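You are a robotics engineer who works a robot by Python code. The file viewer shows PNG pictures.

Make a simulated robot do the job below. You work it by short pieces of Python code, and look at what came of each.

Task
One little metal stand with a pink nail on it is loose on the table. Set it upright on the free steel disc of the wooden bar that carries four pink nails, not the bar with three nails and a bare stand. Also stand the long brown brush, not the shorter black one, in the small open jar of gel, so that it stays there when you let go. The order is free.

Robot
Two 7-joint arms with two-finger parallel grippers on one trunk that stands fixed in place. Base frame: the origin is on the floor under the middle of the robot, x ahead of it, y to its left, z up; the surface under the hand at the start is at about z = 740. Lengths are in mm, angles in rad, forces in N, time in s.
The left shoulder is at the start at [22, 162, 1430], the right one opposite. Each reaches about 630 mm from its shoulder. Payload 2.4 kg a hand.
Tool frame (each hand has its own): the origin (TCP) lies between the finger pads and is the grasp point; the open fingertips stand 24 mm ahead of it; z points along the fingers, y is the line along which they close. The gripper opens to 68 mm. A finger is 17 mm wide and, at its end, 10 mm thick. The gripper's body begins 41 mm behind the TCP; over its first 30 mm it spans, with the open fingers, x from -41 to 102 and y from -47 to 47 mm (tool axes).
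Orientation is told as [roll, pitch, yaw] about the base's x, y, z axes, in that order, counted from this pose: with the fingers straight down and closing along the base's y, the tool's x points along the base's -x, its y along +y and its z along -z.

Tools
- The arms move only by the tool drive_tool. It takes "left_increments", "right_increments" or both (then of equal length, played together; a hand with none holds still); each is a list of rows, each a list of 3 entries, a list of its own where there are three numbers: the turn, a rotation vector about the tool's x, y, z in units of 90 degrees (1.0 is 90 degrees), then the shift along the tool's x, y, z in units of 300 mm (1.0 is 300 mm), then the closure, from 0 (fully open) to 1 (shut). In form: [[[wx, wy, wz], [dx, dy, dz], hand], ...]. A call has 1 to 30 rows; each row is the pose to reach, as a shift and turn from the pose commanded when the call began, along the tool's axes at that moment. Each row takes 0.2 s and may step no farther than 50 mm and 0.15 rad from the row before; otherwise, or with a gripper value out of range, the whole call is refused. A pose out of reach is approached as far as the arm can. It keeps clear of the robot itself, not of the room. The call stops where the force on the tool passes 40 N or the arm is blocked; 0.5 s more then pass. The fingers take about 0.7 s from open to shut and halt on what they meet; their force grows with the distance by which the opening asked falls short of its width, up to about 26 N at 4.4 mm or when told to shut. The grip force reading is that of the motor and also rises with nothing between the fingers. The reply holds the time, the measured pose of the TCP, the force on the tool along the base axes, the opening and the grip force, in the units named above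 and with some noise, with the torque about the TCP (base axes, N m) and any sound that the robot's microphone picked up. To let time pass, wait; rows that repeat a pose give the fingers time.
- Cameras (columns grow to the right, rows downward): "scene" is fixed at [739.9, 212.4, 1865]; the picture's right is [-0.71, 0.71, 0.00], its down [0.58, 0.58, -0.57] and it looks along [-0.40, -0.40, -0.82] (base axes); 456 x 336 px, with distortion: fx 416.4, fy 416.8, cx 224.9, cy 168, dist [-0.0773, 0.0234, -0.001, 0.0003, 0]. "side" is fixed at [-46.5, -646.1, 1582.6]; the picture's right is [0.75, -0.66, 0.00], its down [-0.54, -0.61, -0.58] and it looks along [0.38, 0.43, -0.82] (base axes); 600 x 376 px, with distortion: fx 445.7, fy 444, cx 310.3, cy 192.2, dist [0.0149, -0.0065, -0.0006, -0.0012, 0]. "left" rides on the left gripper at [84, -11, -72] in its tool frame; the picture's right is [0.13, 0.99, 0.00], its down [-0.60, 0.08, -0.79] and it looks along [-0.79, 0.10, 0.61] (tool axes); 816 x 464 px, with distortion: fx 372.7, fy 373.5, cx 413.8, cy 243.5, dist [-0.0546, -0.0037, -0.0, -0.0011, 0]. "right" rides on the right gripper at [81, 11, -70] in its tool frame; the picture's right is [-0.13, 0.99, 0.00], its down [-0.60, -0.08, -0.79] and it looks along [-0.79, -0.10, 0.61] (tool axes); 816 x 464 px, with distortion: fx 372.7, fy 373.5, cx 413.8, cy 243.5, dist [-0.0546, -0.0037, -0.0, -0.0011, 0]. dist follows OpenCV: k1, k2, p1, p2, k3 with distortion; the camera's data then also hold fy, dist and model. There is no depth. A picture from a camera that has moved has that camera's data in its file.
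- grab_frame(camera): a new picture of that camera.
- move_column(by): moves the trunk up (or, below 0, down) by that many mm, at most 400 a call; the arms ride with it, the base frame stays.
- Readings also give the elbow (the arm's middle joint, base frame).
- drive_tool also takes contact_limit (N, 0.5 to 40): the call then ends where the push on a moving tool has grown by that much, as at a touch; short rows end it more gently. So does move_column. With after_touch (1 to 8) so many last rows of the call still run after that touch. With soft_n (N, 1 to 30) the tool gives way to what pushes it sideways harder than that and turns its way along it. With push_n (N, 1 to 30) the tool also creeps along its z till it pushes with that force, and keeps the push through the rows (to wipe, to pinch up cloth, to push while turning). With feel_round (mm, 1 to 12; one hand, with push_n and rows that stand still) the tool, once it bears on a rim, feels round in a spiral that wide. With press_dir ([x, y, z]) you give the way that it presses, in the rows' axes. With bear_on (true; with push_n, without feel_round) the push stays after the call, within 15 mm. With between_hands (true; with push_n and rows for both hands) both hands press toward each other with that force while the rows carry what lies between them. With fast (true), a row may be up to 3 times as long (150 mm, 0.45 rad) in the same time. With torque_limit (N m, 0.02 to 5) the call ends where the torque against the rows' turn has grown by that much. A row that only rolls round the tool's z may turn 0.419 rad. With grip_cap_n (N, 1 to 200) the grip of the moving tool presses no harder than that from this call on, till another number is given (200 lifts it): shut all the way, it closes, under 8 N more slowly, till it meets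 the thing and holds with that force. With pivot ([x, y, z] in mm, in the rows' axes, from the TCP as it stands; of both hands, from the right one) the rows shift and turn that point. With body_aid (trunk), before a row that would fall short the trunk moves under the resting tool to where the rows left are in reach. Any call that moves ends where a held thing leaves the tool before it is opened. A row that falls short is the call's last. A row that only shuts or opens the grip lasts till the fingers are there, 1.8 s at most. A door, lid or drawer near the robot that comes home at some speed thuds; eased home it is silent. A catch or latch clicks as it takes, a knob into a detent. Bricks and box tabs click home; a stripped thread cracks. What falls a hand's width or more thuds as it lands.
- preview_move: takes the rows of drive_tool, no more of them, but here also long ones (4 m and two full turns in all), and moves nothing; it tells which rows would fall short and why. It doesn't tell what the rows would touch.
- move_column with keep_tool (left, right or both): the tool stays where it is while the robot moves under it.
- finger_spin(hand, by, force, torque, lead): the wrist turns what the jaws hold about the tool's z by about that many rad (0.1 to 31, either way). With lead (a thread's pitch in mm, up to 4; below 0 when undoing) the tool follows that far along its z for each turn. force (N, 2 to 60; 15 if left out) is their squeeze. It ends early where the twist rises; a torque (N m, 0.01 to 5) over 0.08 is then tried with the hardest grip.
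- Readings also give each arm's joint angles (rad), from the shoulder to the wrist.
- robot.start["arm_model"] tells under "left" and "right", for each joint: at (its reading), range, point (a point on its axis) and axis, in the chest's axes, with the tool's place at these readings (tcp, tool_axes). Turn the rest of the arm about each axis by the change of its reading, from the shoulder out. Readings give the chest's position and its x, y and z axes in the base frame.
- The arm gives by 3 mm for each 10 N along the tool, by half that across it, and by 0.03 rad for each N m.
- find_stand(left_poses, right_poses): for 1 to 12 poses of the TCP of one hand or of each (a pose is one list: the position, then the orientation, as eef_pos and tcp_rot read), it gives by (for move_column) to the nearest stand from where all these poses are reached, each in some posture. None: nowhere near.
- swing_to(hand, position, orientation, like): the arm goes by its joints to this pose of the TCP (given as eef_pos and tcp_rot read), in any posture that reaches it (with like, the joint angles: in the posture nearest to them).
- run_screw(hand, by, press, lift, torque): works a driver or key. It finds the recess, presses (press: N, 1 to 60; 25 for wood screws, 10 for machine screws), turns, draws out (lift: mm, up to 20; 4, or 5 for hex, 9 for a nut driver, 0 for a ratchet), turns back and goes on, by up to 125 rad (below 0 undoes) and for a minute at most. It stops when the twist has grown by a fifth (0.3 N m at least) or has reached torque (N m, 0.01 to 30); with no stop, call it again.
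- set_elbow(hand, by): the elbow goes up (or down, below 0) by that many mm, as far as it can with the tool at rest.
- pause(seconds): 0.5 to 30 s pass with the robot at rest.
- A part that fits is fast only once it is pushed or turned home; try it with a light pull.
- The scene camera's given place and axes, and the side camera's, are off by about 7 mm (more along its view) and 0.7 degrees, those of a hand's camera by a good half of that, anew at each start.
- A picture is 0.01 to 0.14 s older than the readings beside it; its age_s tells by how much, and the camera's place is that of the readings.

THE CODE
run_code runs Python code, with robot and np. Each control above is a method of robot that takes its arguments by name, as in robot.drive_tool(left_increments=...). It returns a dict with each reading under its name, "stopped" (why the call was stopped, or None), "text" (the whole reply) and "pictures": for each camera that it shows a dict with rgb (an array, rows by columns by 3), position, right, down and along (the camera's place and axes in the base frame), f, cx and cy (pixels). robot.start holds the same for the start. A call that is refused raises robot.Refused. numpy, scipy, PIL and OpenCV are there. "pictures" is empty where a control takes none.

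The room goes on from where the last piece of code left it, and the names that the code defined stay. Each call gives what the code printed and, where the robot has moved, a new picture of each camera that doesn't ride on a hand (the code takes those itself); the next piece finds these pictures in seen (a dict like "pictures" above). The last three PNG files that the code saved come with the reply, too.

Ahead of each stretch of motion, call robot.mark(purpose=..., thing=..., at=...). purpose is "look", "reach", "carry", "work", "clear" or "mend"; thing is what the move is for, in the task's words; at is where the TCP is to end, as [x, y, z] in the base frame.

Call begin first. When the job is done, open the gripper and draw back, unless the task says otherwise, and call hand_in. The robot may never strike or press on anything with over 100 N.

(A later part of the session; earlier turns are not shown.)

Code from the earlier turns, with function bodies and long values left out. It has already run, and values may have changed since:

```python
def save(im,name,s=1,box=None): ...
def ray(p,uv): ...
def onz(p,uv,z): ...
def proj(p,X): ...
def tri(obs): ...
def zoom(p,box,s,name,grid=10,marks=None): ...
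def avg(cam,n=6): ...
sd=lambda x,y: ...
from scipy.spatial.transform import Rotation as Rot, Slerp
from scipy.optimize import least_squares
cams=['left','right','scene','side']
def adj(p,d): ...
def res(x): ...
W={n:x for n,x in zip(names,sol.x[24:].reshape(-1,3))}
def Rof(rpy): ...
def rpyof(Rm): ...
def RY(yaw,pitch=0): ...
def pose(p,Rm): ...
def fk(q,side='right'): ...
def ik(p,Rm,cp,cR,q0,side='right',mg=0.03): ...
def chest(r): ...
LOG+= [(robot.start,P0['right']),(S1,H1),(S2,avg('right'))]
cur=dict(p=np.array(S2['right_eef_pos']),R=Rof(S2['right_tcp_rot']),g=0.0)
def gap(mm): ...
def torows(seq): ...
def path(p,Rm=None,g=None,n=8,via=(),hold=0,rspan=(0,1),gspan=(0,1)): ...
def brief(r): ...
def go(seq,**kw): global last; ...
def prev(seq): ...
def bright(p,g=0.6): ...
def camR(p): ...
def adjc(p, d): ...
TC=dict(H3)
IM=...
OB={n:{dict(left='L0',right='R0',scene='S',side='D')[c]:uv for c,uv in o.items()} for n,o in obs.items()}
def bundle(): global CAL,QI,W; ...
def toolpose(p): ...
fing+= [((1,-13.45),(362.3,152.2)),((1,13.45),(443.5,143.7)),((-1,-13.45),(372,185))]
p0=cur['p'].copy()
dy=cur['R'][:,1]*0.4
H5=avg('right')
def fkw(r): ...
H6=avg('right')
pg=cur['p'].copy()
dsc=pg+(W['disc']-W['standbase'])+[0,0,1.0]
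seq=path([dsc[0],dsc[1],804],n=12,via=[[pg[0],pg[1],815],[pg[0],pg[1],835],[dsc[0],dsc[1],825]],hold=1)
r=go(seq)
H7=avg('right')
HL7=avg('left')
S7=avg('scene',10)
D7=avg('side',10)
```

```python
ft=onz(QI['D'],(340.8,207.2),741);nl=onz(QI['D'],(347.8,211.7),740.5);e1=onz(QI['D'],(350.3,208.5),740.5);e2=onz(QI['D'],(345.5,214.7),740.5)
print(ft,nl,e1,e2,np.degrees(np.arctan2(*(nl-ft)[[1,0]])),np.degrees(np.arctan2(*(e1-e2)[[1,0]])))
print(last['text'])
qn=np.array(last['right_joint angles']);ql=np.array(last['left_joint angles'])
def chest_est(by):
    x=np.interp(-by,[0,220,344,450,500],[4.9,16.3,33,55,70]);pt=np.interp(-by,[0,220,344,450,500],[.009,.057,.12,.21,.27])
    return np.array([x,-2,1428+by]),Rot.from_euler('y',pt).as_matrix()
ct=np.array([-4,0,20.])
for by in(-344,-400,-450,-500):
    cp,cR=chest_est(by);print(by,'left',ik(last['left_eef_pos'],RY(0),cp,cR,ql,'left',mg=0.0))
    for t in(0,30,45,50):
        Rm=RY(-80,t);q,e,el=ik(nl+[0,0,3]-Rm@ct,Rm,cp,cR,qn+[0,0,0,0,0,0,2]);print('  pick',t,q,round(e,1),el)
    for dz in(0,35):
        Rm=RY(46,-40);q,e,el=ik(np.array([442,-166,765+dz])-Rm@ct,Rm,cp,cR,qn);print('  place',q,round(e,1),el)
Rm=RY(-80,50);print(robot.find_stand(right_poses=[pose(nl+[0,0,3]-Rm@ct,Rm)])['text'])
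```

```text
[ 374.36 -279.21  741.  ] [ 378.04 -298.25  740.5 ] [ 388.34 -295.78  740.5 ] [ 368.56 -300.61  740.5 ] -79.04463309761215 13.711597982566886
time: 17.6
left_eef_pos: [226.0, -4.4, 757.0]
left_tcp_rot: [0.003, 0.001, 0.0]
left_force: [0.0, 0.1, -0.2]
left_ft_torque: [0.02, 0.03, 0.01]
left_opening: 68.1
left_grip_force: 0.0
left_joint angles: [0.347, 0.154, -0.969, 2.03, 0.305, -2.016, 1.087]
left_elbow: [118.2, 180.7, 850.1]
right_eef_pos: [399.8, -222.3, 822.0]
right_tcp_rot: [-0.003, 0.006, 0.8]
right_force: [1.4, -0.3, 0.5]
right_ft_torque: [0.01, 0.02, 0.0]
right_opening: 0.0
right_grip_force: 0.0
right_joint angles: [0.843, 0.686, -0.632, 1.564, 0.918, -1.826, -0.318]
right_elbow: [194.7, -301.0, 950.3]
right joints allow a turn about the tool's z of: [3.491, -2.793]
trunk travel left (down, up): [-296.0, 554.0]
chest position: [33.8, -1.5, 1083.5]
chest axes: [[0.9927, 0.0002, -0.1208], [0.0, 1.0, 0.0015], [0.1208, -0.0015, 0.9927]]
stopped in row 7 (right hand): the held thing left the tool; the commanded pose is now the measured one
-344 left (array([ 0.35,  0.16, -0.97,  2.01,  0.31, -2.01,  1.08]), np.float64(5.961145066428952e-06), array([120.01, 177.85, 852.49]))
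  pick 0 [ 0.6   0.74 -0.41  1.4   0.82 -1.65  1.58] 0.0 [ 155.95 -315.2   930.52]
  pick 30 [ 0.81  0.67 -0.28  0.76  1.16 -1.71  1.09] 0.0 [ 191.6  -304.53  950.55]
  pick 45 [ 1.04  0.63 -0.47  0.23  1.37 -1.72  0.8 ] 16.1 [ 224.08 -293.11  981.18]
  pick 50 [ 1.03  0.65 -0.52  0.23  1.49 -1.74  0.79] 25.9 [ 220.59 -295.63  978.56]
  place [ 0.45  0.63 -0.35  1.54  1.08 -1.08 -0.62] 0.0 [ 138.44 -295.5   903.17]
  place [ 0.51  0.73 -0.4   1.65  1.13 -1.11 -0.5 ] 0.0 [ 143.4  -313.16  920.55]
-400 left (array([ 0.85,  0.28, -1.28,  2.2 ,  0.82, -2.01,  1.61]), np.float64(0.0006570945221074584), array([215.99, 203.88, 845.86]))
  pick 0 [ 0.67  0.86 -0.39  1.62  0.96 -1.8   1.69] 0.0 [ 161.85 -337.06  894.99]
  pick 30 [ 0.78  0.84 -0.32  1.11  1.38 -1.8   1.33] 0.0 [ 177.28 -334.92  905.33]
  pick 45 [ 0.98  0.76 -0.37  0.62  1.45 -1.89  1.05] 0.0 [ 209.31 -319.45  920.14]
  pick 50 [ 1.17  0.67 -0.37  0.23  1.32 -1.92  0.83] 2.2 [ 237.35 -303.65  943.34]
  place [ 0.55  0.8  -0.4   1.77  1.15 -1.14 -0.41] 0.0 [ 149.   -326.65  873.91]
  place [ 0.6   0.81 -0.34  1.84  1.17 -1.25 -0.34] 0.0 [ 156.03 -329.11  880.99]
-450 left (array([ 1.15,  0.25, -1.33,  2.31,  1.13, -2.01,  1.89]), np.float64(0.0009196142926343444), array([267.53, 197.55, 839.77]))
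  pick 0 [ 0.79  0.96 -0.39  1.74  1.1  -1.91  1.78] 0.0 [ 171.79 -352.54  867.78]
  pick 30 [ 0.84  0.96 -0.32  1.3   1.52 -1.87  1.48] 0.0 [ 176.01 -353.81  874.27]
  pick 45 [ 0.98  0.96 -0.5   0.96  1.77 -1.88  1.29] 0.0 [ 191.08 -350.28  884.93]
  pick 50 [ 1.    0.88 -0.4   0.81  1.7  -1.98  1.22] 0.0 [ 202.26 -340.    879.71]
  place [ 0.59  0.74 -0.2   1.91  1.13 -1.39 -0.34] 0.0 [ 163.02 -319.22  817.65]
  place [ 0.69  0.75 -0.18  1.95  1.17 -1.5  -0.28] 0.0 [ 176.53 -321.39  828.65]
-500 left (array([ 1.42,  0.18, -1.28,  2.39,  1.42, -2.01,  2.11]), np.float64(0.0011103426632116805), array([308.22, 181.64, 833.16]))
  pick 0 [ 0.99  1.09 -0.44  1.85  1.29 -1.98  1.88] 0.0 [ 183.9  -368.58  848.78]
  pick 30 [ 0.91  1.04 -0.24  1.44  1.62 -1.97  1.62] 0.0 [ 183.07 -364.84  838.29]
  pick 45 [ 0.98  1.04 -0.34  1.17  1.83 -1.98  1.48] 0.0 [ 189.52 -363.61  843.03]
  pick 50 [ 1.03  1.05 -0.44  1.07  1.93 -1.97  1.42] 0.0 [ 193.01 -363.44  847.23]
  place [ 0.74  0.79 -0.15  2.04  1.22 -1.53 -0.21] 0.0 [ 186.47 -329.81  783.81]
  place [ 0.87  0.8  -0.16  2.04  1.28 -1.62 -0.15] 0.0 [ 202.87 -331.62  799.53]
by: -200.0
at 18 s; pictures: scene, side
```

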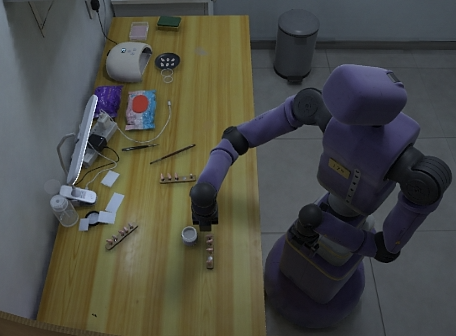

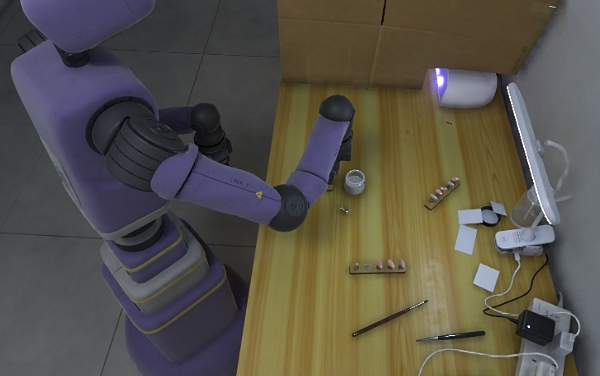

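```python
Rm=RY(-78,25);ph=nl+[0,0,3+35]-Rm@ct;print(ph)
for by in(-344,-400,-450):
    print(ik(ph,Rm,*chest_est(by),qn+[0,0,0,0,0,0,2]))
seq=path(ph,Rm,gap(44),n=24,via=[[385,-290,830]],hold=1,gspan=(0,0.4))
t=prev(seq)
if 'every row is in reach' in t:
    robot.mark(purpose='mend',thing='fallen metal stand with a pink nail',at=ph.round(1).tolist())
    r=go(seq)
    H8=avg('right');LOG.append((r,H8));print(toolpose(H8)[0],fkw(r)[0])
    zoom(bright(H8,.75),(360,100,460,200),12,'a.png',5)
    save(H8['rgb'],'b.png',1.5)
```

```text
[ 379.05 -302.97  798.32]
(array([ 0.75,  0.74, -0.28,  1.05,  1.17, -1.79,  1.26]), np.float64(9.106553678120759e-05), array([ 177.78, -318.26,  951.98]))
(array([ 0.83,  0.91, -0.36,  1.28,  1.4 , -1.85,  1.45]), np.float64(0.00018934598544024842), array([ 174.66, -345.83,  919.88]))
(array([ 0.94,  1.02, -0.39,  1.4 ,  1.54, -1.92,  1.57]), np.float64(0.00040192687777637355), array([ 178.9 , -360.6 ,  892.03]))
every row is in reach
time: 22.7
right_eef_pos: [380.6, -301.5, 796.0]
right_tcp_rot: [0.004, 0.437, -1.359]
right_force: [-0.7, 0.4, -0.1]
right_ft_torque: [-0.01, -0.02, 0.01]
right_opening: 44.0
right_grip_force: 0.0
right_joint angles: [0.74, 0.764, -0.305, 1.096, 1.216, -1.772, 1.297]
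right_elbow: [173.3, -323.0, 950.7]
right joints allow a turn about the tool's z of: [1.745, -4.189]
chest position: [33.7, -1.9, 1083.8]
stopped None cmd [ 379.05 -302.97  798.32] [0.0, 0.436, -1.361]
[ 379.31 -300.77  795.98] [ 378.53 -298.61  799.57]
at 23 s; pictures: scene, side, a.png, b.png
```

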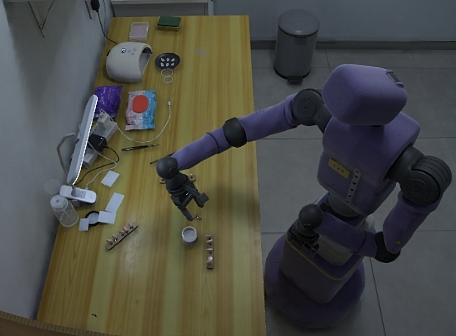

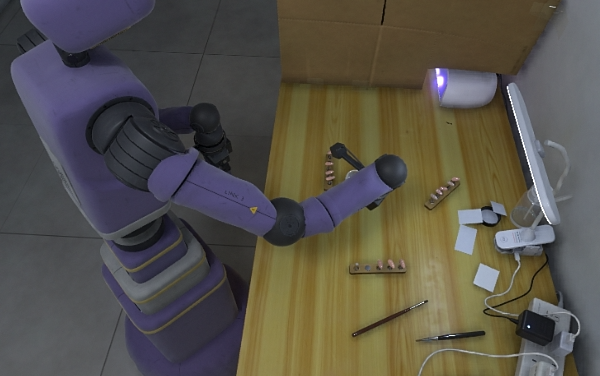

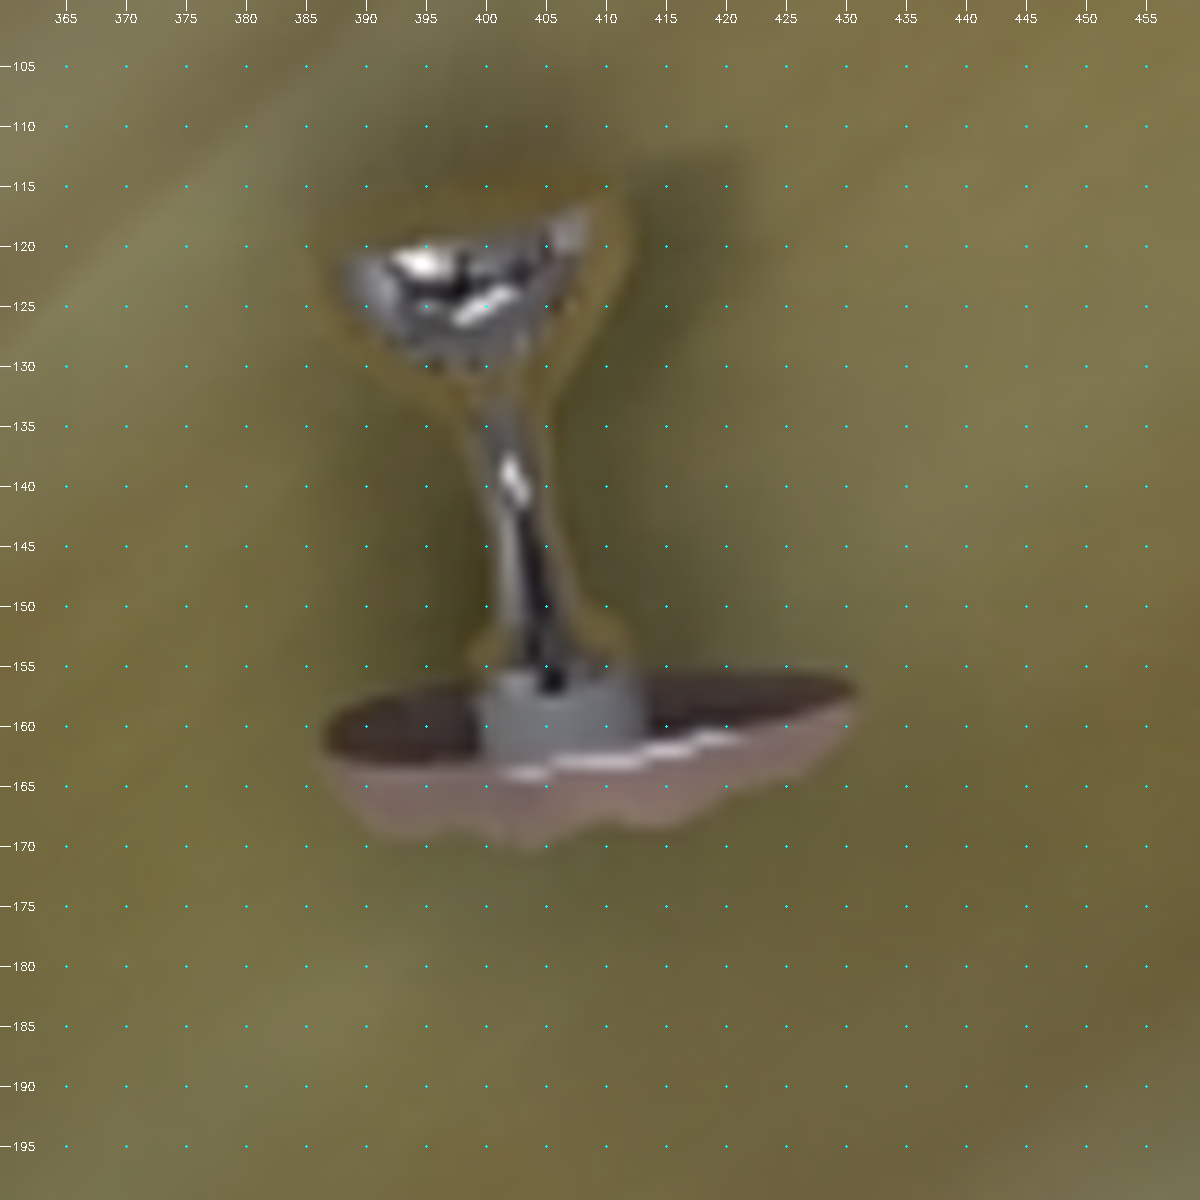

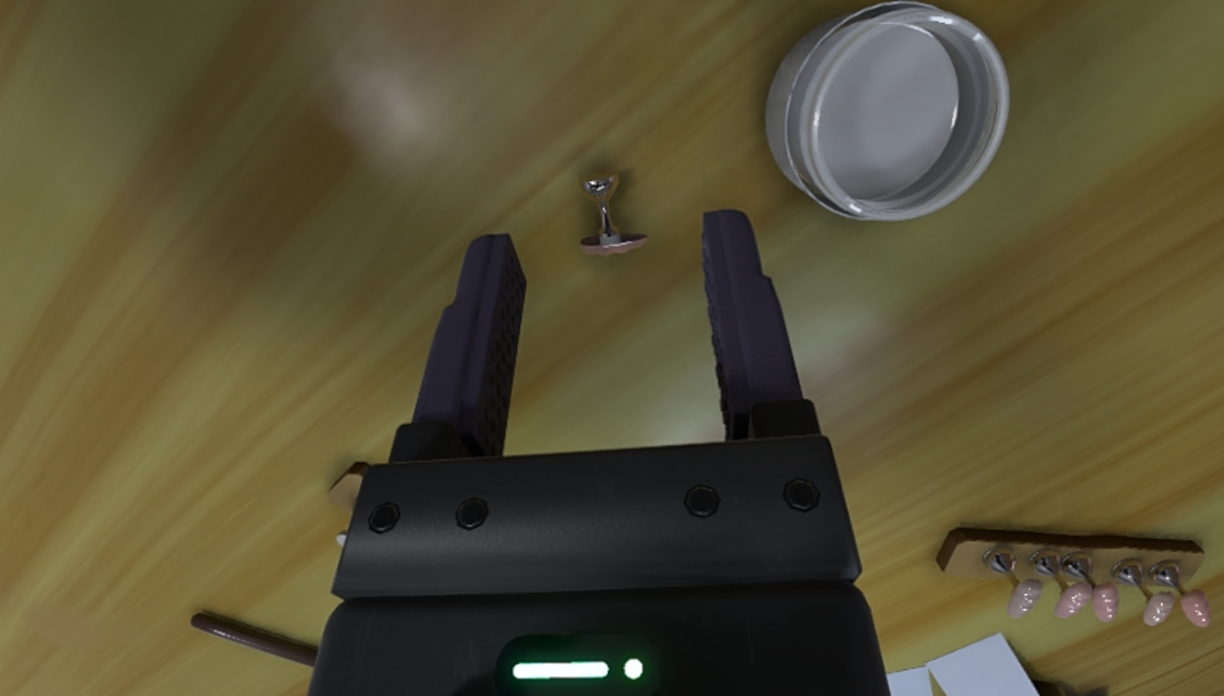

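```python
robot.mark(purpose='mend',thing='fallen metal stand with a pink nail',at=cur['p'].round(1).tolist())
r=robot.move_column(by=-105,keep_tool='both');last=r;print(r['text'])
H9=avg('right');LOG.append((r,H9));print(toolpose(H9)[0],fkw(r)[0])
zoom(bright(H9,.75),(360,100,460,200),12,'a.png',5)
HL9=avg('left');save(bright(HL9,.8),'b.png',1.2)
```

```text
time: 24.8
left_eef_pos: [226.0, -4.3, 757.3]
left_tcp_rot: [0.003, 0.001, 0.0]
left_force: [-0.3, -0.1, -1.6]
left_ft_torque: [0.0, -0.01, 0.01]
left_opening: 68.1
left_grip_force: 0.0
left_joint angles: [1.129, 0.251, -1.319, 2.32, 1.129, -2.019, 1.887]
left_elbow: [263.2, 196.8, 840.9]
right_eef_pos: [380.2, -300.4, 800.0]
right_tcp_rot: [0.004, 0.437, -1.359]
right_force: [0.6, -1.4, -1.4]
right_ft_torque: [-0.01, 0.02, -0.04]
right_opening: 44.0
right_grip_force: 0.0
right_joint angles: [0.888, 0.935, -0.244, 1.419, 1.44, -2.009, 1.58]
right_elbow: [181.7, -348.8, 879.1]
trunk travel left (down, up): [-191.0, 659.0]
chest position: [53.5, -1.9, 977.4]
chest axes: [[0.9804, 0.0004, -0.197], [0.0, 1.0, 0.002], [0.197, -0.0019, 0.9804]]
[ 379.57 -300.38  797.73] [ 379.3  -298.79  800.13]
at 25 s; pictures: scene, side, a.png, b.png
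```

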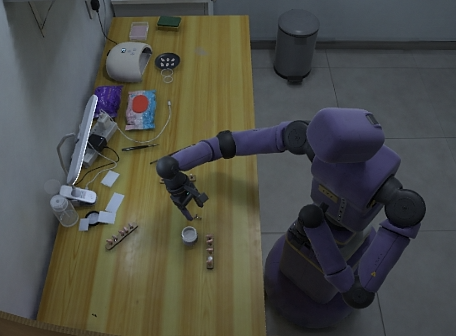

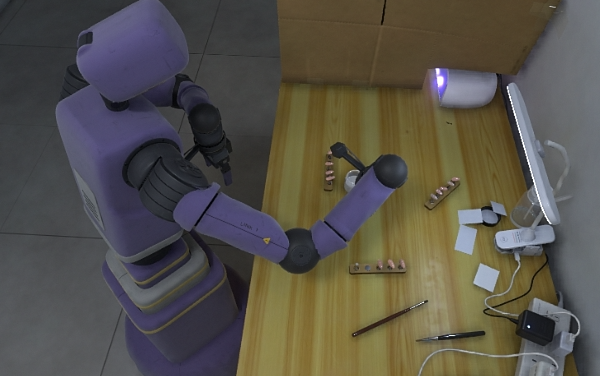

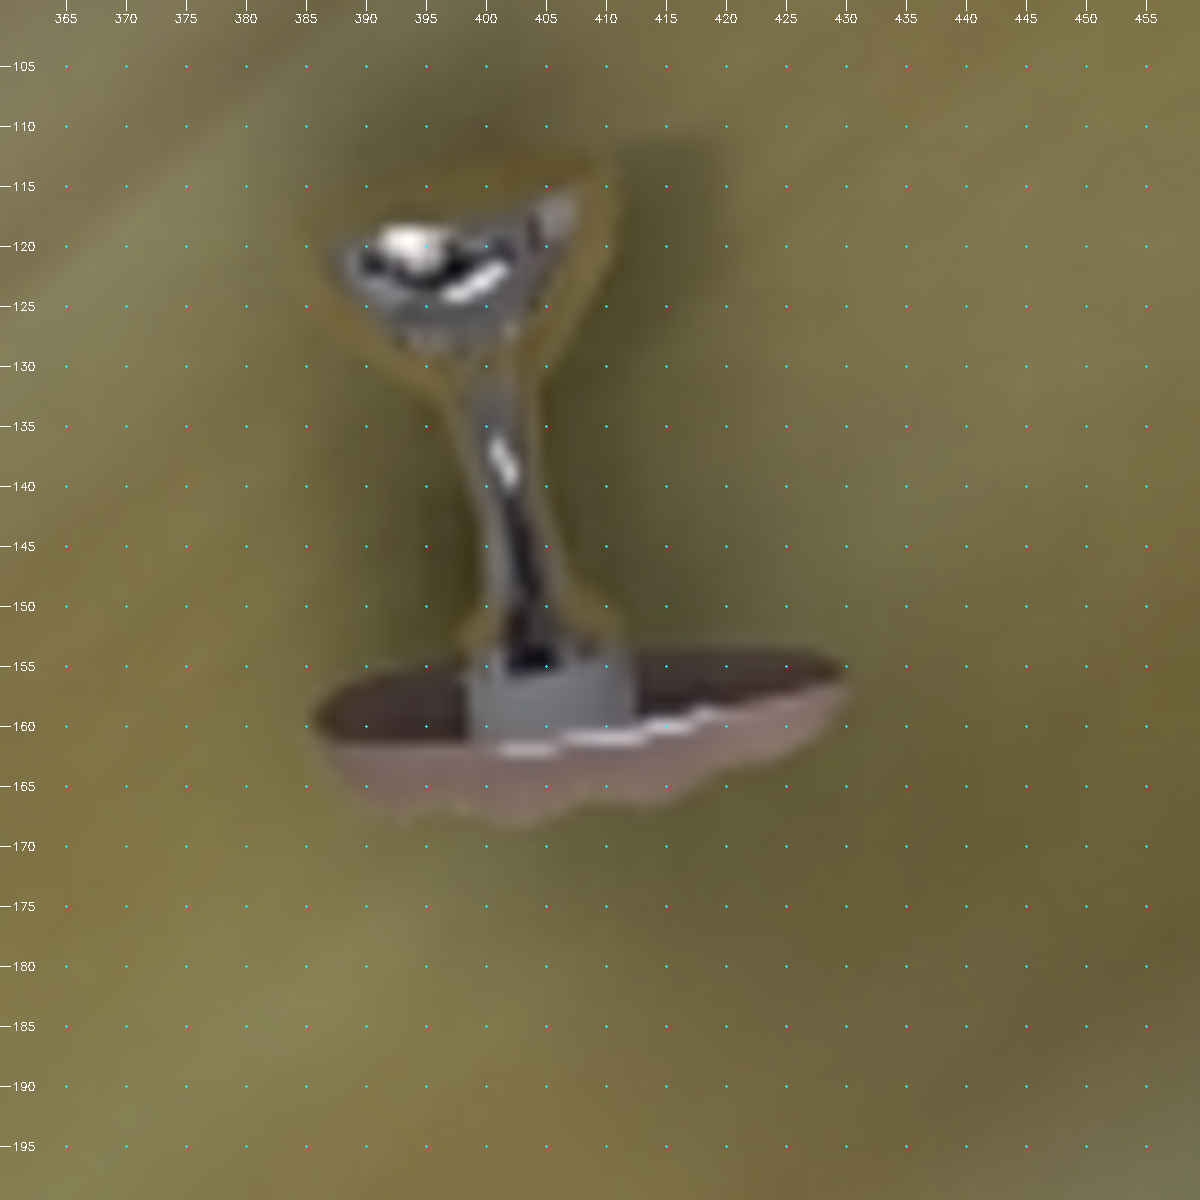

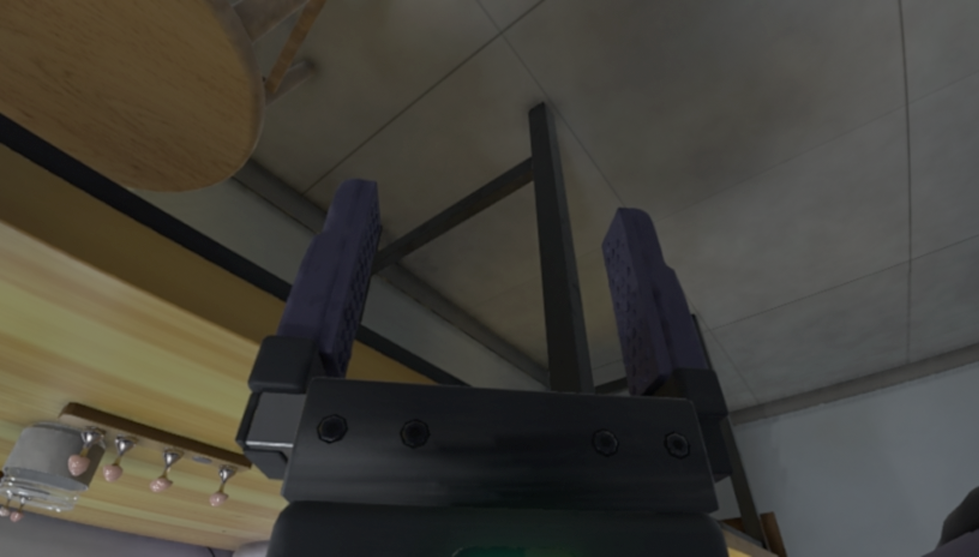

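```python
IM['R5']=('right',H5);OB['standbase']['R5']=(406,166.3);OB['nail']['R5']=(405.3,199.8)
IM['R7']=('right',H7);OB['n1']['R7']=(421,130.5);OB['jarrim']['R7']=(283.2,155.8)
IM['R8']=('right',H8);IM['R9']=('right',H9)
OB['eback']={'R8':(386.5,161),'R9':(385.6,159.3),'D':(345.2,214.3)}
OB['etip']={'R8':(431.2,157),'R9':(430.2,155.3),'D':(350.3,208.2)}
zoom(bright(H8,.75),(500,0,690,160),6,'a.png',10)
zoom(bright(H8,.75),(110,385,230,455),10,'b.png',10)
S9=avg('scene',10);zoom(bright(S9,.8),(175,195,230,250),16,'c.png',5)
```

```text
at 25 s; pictures: a.png, b.png, c.png
```

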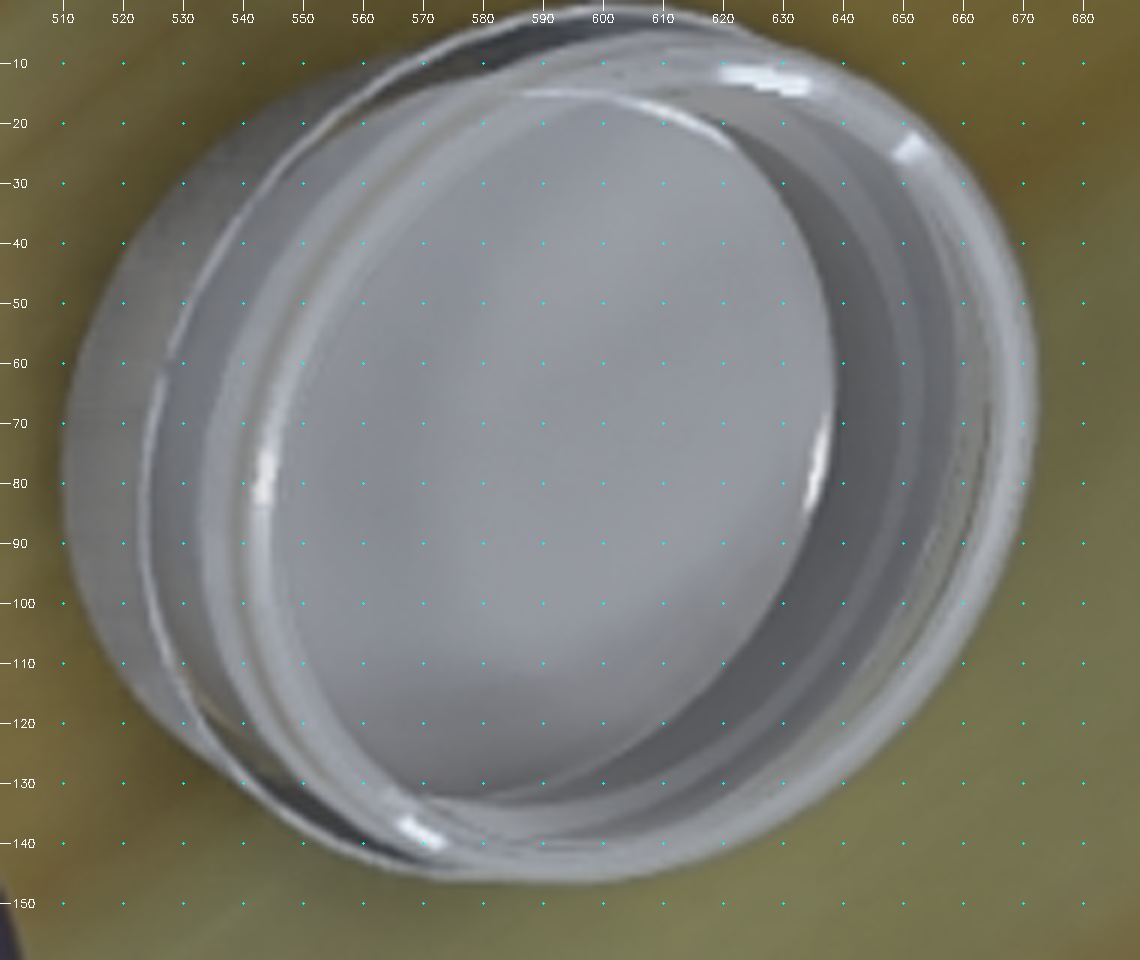

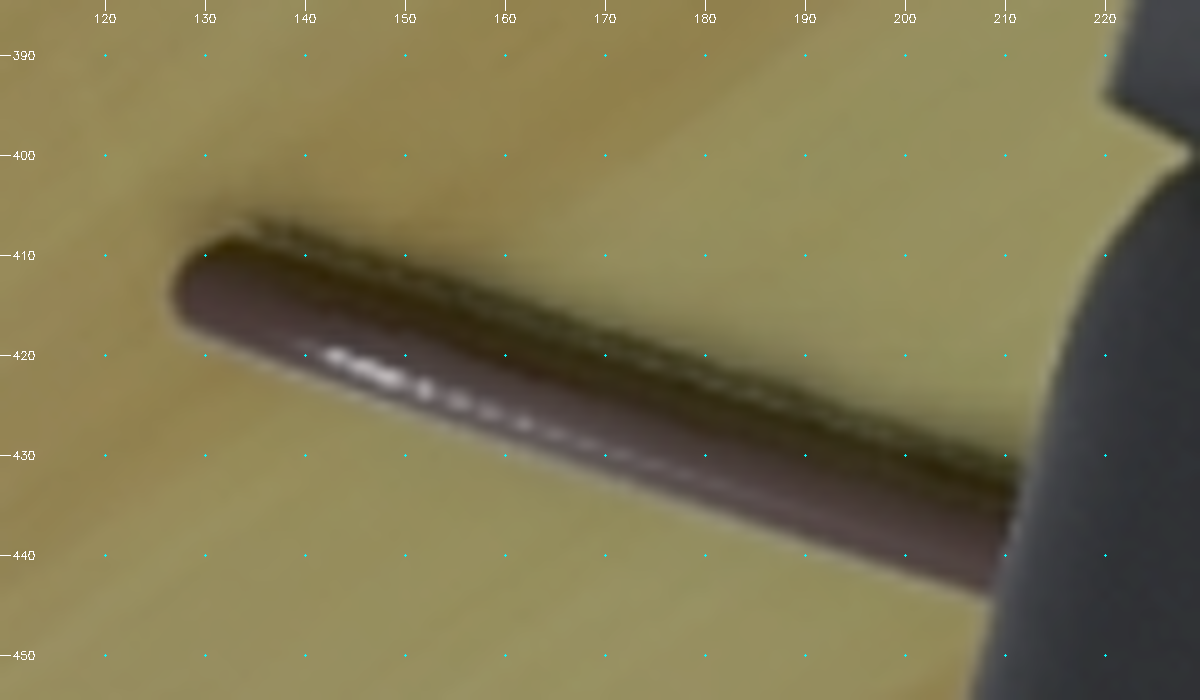

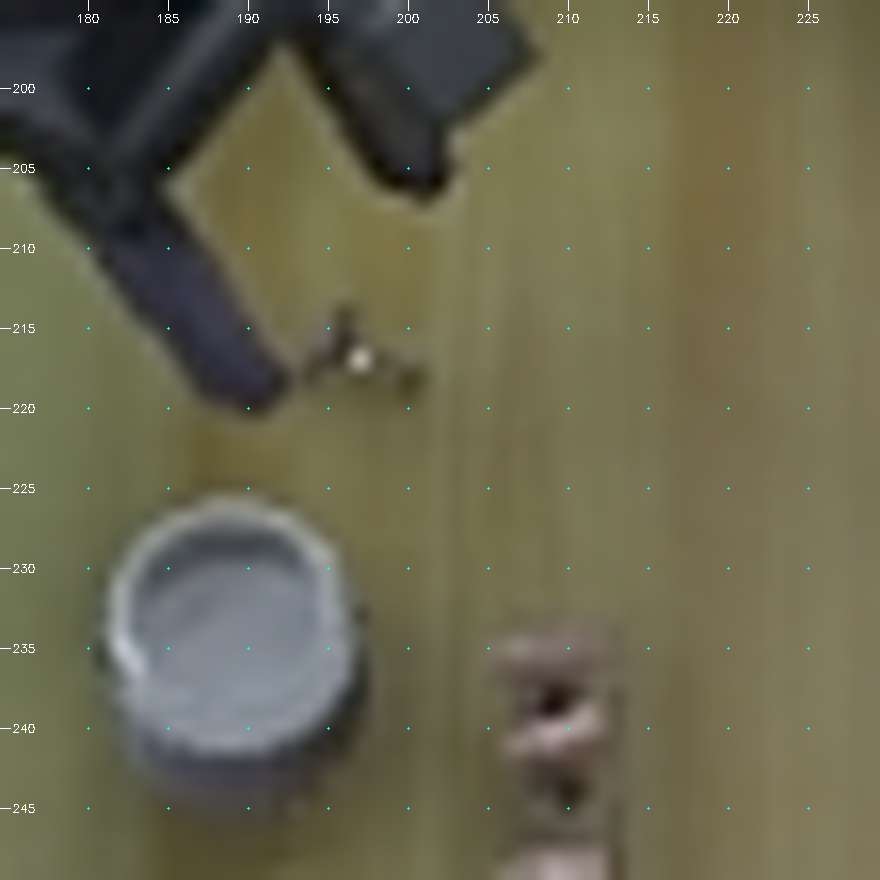

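```python
OB['jarrim']['R8']=(605.7,76.3);OB['bbutt']['R8']=(127.3,411.3)
def bundle(show=True):
    global CAL,W,QI,FF
    names=list(OB);ims=list(IM)
    X0=np.array([W[n] if n in W else tri([(IM[i][1],uv) for i,uv in OB[n].items()])[0] for n in names])
    def unpack(x): return x[:24].reshape(4,6),x[24:27],x[27:27+6*len(ims)].reshape(-1,6),x[27+6*len(ims):].reshape(-1,3)
    def res(x,show=False):
        d,f,e,X=unpack(x);r=[]
        for i,c in enumerate(cams):
            s=(np.array([3,3,6]),0.005) if i<2 else (np.array([5,5,10]),0.008);r+=list(d[i,:3]/s[0])+list(d[i,3:]/s[1])
        r+=list((f-[0,0,0.6])/np.array([1,.5,.3]));r+=list((e[:,:3]/0.8).ravel())+list((e[:,3:]/0.0015).ravel())
        t=adjc(TC,d[1])
        for (s,y),uv in fing: r+=list((proj(t,[(8.5+f[0])*s,y+np.sign(y)*f[2],24+f[1]])[0]-uv)/(0.7 if s>0 else 1.2))
        k=ims.index('R5');r.append((toolpose(H5)[0][2]+(camR(H5)@e[k,:3])[2]-24.3+1.2-X[0,2])/0.5)
        for k,i in enumerate(ims):
            q=adjc(IM[i][1],d[cams.index(IM[i][0])]+e[k]);js=[j for j,n in enumerate(names) if i in OB[n]]
            if not js: continue
            er=proj(q,X[js])-np.array([OB[names[j]][i] for j in js]);r+=list(er.ravel()/0.5)
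            if show: print(i,'rms',round(float(np.sqrt((er**2).mean())),2),camR(IM[i][1])@e[k,:3])
        return np.array(r)
    s=least_squares(res,np.r_[np.zeros(27+6*len(ims)),X0.ravel()],x_scale='jac',loss='soft_l1',f_scale=2)
    d,f,e,X=unpack(s.x);res(s.x,show);CAL=dict(zip(cams,d));W=dict(zip(names,X));FF=f
    QI={i:adjc(IM[i][1],CAL[IM[i][0]]+e[k]) for k,i in enumerate(ims)}
    if show:
        print(d[:,:3],np.degrees(d[:,3:]),f,s.cost)
        for n in W: print(n,W[n])
bundle()
ZT=W['standbase'][2]-1.2;q=QI['R9']
eb=onz(q,(385.6,159.3),ZT+5);et=onz(q,(430.2,155.3),ZT+5);fo=onz(q,(397.6,115.2),ZT+5.5);hd=onz(q,(404.8,153.5),ZT+5)
print('ZT',ZT,eb,et,fo,hd,np.linalg.norm(et-eb),np.degrees(np.arctan2(*(et-eb)[[1,0]])),np.degrees(np.arctan2(*(hd-fo)[[1,0]])))
```

```text
L0 rms 0.22 [-0.27 -0.24  0.05]
R0 rms 0.25 [ 0.01 -0.11 -0.36]
S rms 0.42 [ 0.01 -0.12  0.04]
D rms 0.16 [-0.01 -0.02  0.04]
R1 rms 0.3 [0.19 1.14 0.17]
L1 rms 0.22 [0.21 0.52 0.14]
L2 rms 0.11 [-0.03 -0.28 -0.15]
R3 rms 0.13 [ 0.02 -0.2   0.08]
R4 rms 0.15 [ 0.09 -0.01  0.24]
R5 rms 0.29 [-0.33  0.66  0.16]
R7 rms 0.05 [-0.61  0.09 -0.46]
R8 rms 0.09 [ 0.32 -0.43 -0.11]
R9 rms 0.08 [ 0.38 -0.81  0.16]
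[[ -0.18  -0.42  -6.16]
 [  2.04   3.37 -11.92]
 [ -3.77  -3.67   1.81]
 [  0.2   -0.13  -8.14]] [[ 0.25  0.01 -0.12]
 [-0.05  0.15  0.12]
 [ 0.54 -0.37  0.4 ]
 [ 0.05  0.09  0.01]] [-0.76 -0.19  0.68] 29.285094356164198
standbase [ 366.93 -268.58  738.66]
nail [ 366.55 -268.99  756.34]
disc [ 441.1  -166.29  745.18]
jarrim [ 437.97 -254.84  778.23]
n3 [ 427.94 -178.85  764.87]
n2 [ 410.5  -198.1   764.68]
n1 [ 400.77 -211.99  764.69]
n5 [ 454.96 -154.65  764.98]
btip [ 348.77 -552.29  741.17]
bbutt [ 186.92 -502.26  742.43]
disc2 [ 308.93 -424.47  745.52]
bare [ 290.5  -409.31  764.47]
blk [ 270.91 -589.65  741.55]
eback [ 367.54 -299.39  742.71]
etip [ 387.2  -295.4   743.35]
ZT 737.4580858014147 [ 367.46 -299.43  742.46] [ 387.25 -295.61  742.46] [ 371.57 -279.71  742.96] [ 375.89 -295.95  742.46] 20.15392190540232 10.9425699462896 -75.10746691481184
at 25 s; pictures: none, as the robot has not moved
```

```python
ct=np.array([-5.2,0,20.7]);cpt=np.array([377.5,-298.3,ZT+4.9]);Rg=RY(-77,50)
off=cur['p']-np.array([379.95,-301.2,797.9])
pgr=cpt-Rg@ct+off;print(pgr)
seq=path(pgr+[0,0,6],Rg,gap(31),n=10,hold=1)
for p_,R_,g_ in seq: print((p_+R_@[-8.5,0,24])[2]-ZT,(p_+R_@[-41,0,-41])[2]-ZT)
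t=prev(seq);prev([(pgr-[0,0,2],Rg,0.5)])
print(ik(pgr,Rg,*chest(last),np.array(last['right_joint angles'])))
if 'every row is in reach' in t:
    robot.mark(purpose='mend',thing='fallen metal stand with a pink nail',at=pgr.round(1).tolist())
    r=go(seq)
    H10=avg('right');LOG.append((r,H10));print(toolpose(H10)[0],fkw(r)[0])
    zoom(bright(H10,.75),(330,100,480,230),8,'a.png',10,proj(adjc(TC,CAL['right']),[ct+[0,y,0] for y in(-10,0,10)]))
```

```text
[ 379.41 -312.27  760.06]
34.6435137749138 79.11961616208964
32.29735033326358 74.84350792497878
28.890327548802816 68.50767649363809
24.833429151080622 60.76784676181853
20.517211944979067 52.30041810543946
16.301939777891334 43.801439556447235
12.515454275527077 35.97709355822019
9.458215257098232 29.531938871730404
7.414341439688201 25.16135144796442
6.667483013437618 23.55223324169583
6.667483013437618 23.55223324169583
every row is in reach
every row is in reach
(array([ 1.09,  0.89, -0.59,  0.73,  1.76, -1.98,  1.14]), np.float64(0.0032587749484585516), array([ 209.43, -338.88,  889.96]))
time: 27.9
right_eef_pos: [381.0, -310.7, 765.5]
right_tcp_rot: [0.005, 0.876, -1.337]
right_force: [-0.5, 0.3, -0.2]
right_ft_torque: [-0.02, 0.0, 0.0]
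right_opening: 31.8
right_grip_force: 0.0
right_joint angles: [1.066, 0.906, -0.56, 0.792, 1.78, -1.976, 1.183]
right_elbow: [201.5, -343.6, 888.4]
right joints allow a turn about the tool's z of: [1.745, -1.047]
chest position: [53.4, -2.0, 977.8]
stopped None cmd [ 379.41 -312.27  766.06] [0.0, 0.873, -1.344]
[ 379.37 -309.48  763.92] [ 379.22 -308.65  766.23]
at 28 s; pictures: scene, side, a.png
```

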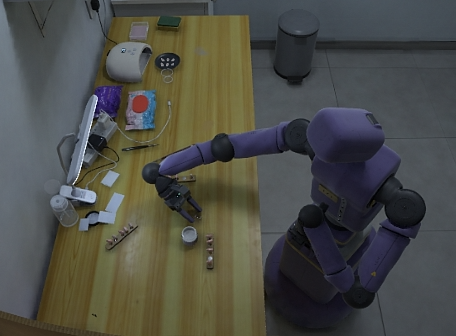

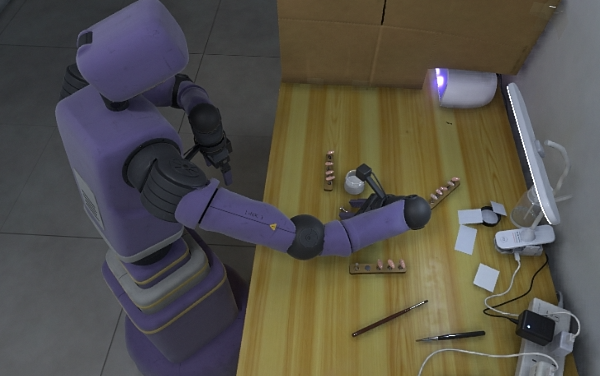

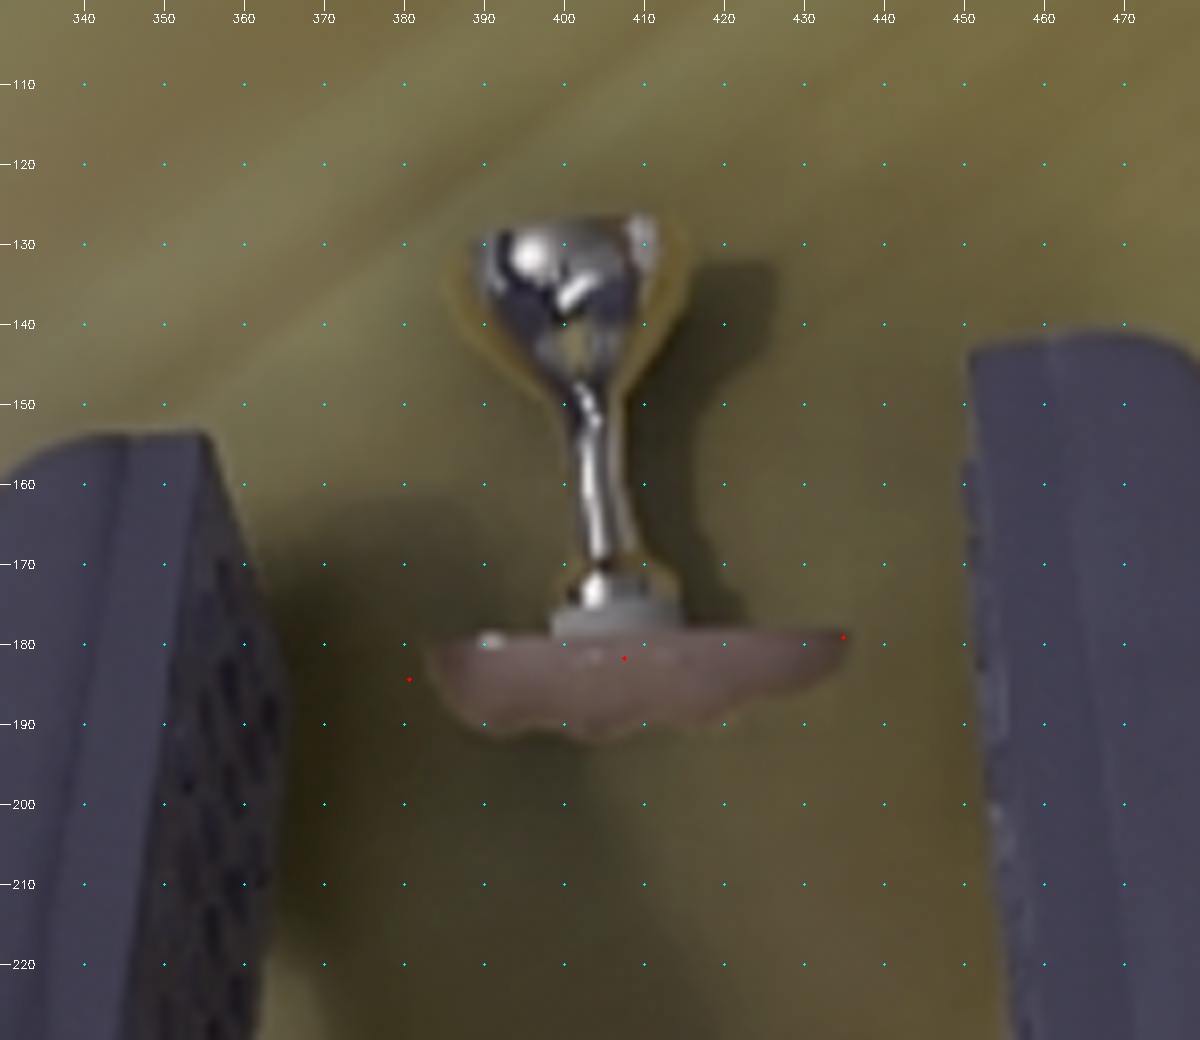

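```python
av=np.array([np.cos(np.radians(-77)),np.sin(np.radians(-77)),0])
p0=cur['p'].copy();dy=cur['R'][:,1]*0.6-av*0.7
seq=[(p0+dy*min(1,i/3)+[0,0,-0.7*i],Rg,cur['g']) for i in range(1,15)]
r=go(seq,contact_limit=2.0)
H11=avg('right');LOG.append((r,H11));print(toolpose(H11)[0],fkw(r)[0])
zoom(bright(H11,.75),(330,100,480,230),8,'a.png',10,proj(adjc(TC,CAL['right']),[ct+[0,y,0] for y in(-10,0,10)]))
```

```text
time: 29.8
right_eef_pos: [381.2, -309.7, 761.5]
right_tcp_rot: [0.003, 0.879, -1.338]
right_force: [-0.2, 0.6, 0.8]
right_ft_torque: [0.05, 0.05, -0.01]
right_opening: 31.9
right_grip_force: 0.5
right_joint angles: [1.065, 0.899, -0.56, 0.78, 1.775, -1.972, 1.173]
right_elbow: [205.8, -342.0, 889.8]
right joints allow a turn about the tool's z of: [1.745, -1.047]
chest position: [53.2, -1.6, 977.9]
stopped in row 7 (right hand): the force on the tool changed by as much as was asked; the commanded pose now lies on the row's line, as far along as the tool got
stopped stopped in row 7 (right hand): the force on the tool changed by as much as was asked; the commanded pose now lies on the row's line, as far along as the tool got cmd [ 381.2 -309.7  761.5] [0.003, 0.879, -1.338]
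[ 379.58 -308.78  760.36] [ 379.62 -307.76  763.79]
at 30 s; pictures: scene, side, a.png
```

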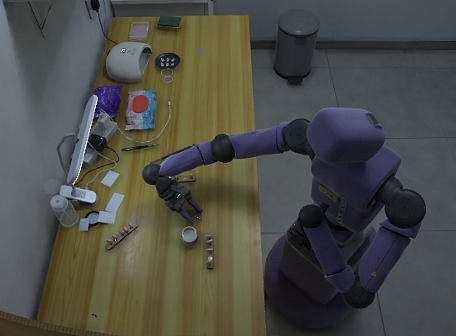

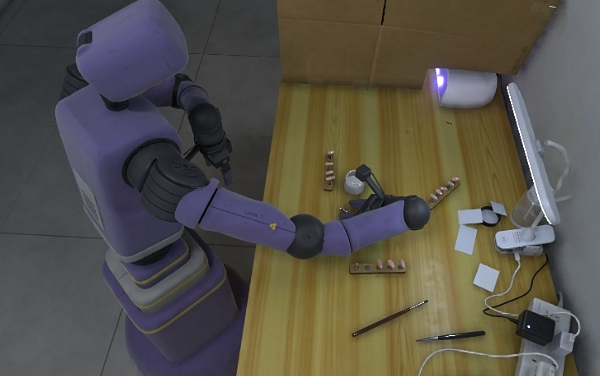

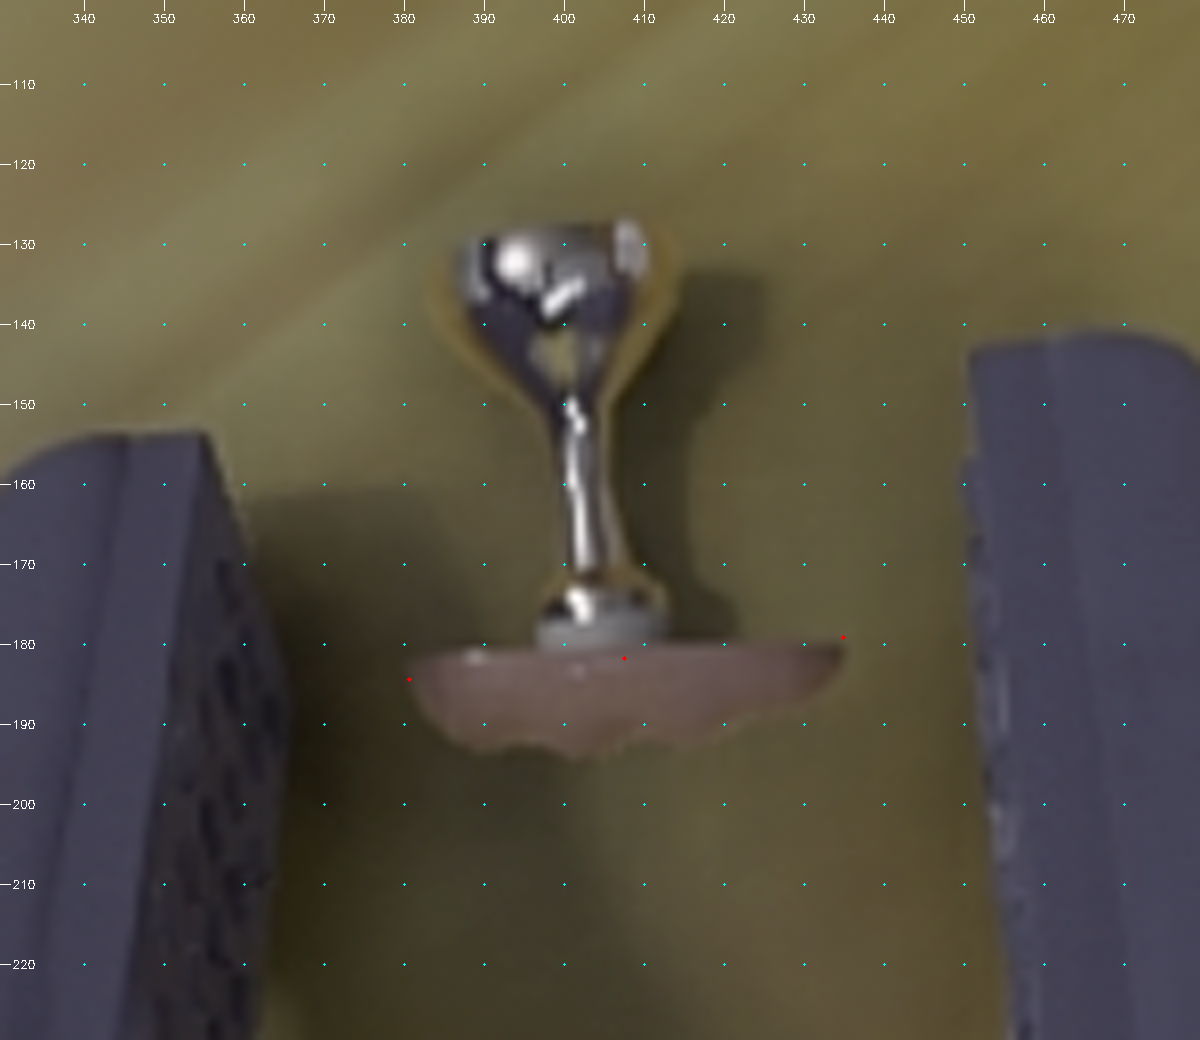

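```python
cur['p']=p0+dy+[0,0,-3.6];cur['R']=Rg
r=go([(cur['p']+[0,0,-0.5],Rg,gap(25))]*4)
print(fkw(r)[0])
```

```text
time: 31.4
right_eef_pos: [382.1, -309.3, 761.9]
right_tcp_rot: [0.003, 0.873, -1.337]
right_force: [0.1, 0.8, 1.5]
right_mean force: [-0.45, -0.41, 0.65]
right_ft_torque: [0.02, 0.05, -0.02]
right_opening: 24.0
right_grip_force: 0.1
right_joint angles: [1.07, 0.895, -0.564, 0.777, 1.77, -1.974, 1.171]
right_elbow: [205.5, -338.4, 889.4]
right joints allow a turn about the tool's z of: [1.745, -1.047]
chest position: [53.3, -1.9, 977.9]
stopped None cmd [ 379.84 -311.45  761.96] [0.0, 0.873, -1.344]
[ 380.19 -307.22  763.47]
at 31 s; pictures: scene, side
```

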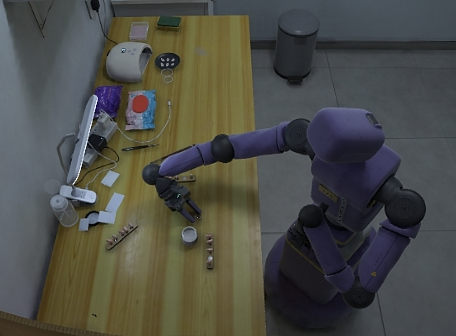

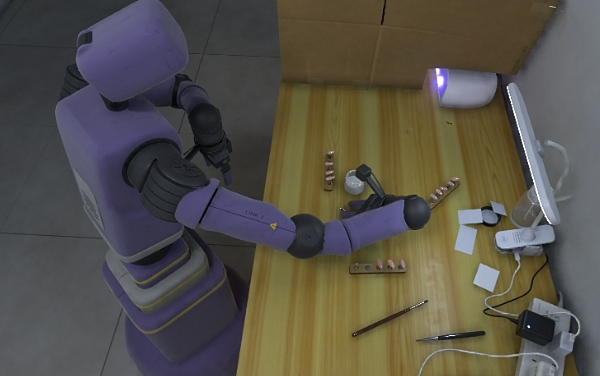

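```python
r=go([(cur['p']+[0,0,0.15],Rg,1.0)]*3,grip_cap_n=4)
H12=avg('right');LOG.append((r,H12));print(toolpose(H12)[0],fkw(r)[0])
zoom(bright(H12,.75),(330,100,480,230),8,'a.png',10,proj(adjc(TC,CAL['right']),[ct+[0,y,0] for y in(-10,0,10)]))
```

```text
time: 32.6
right_eef_pos: [381.3, -307.9, 762.7]
right_tcp_rot: [0.006, 0.872, -1.334]
right_force: [-0.5, -0.9, -0.5]
right_mean force: [0.17, 0.03, -0.28]
right_ft_torque: [0.0, -0.01, 0.0]
right_opening: 19.7
right_grip_force: 3.8
right_joint angles: [1.059, 0.904, -0.559, 0.799, 1.777, -1.969, 1.182]
right_elbow: [202.5, -340.7, 889.7]
right joints allow a turn about the tool's z of: [1.745, -1.047]
chest position: [53.4, -2.0, 977.8]
stopped None cmd [ 379.84 -311.45  762.11] [0.0, 0.873, -1.344]
[ 380.29 -307.27  760.81] [ 379.35 -307.39  763.99]
at 33 s; pictures: scene, side, a.png
```

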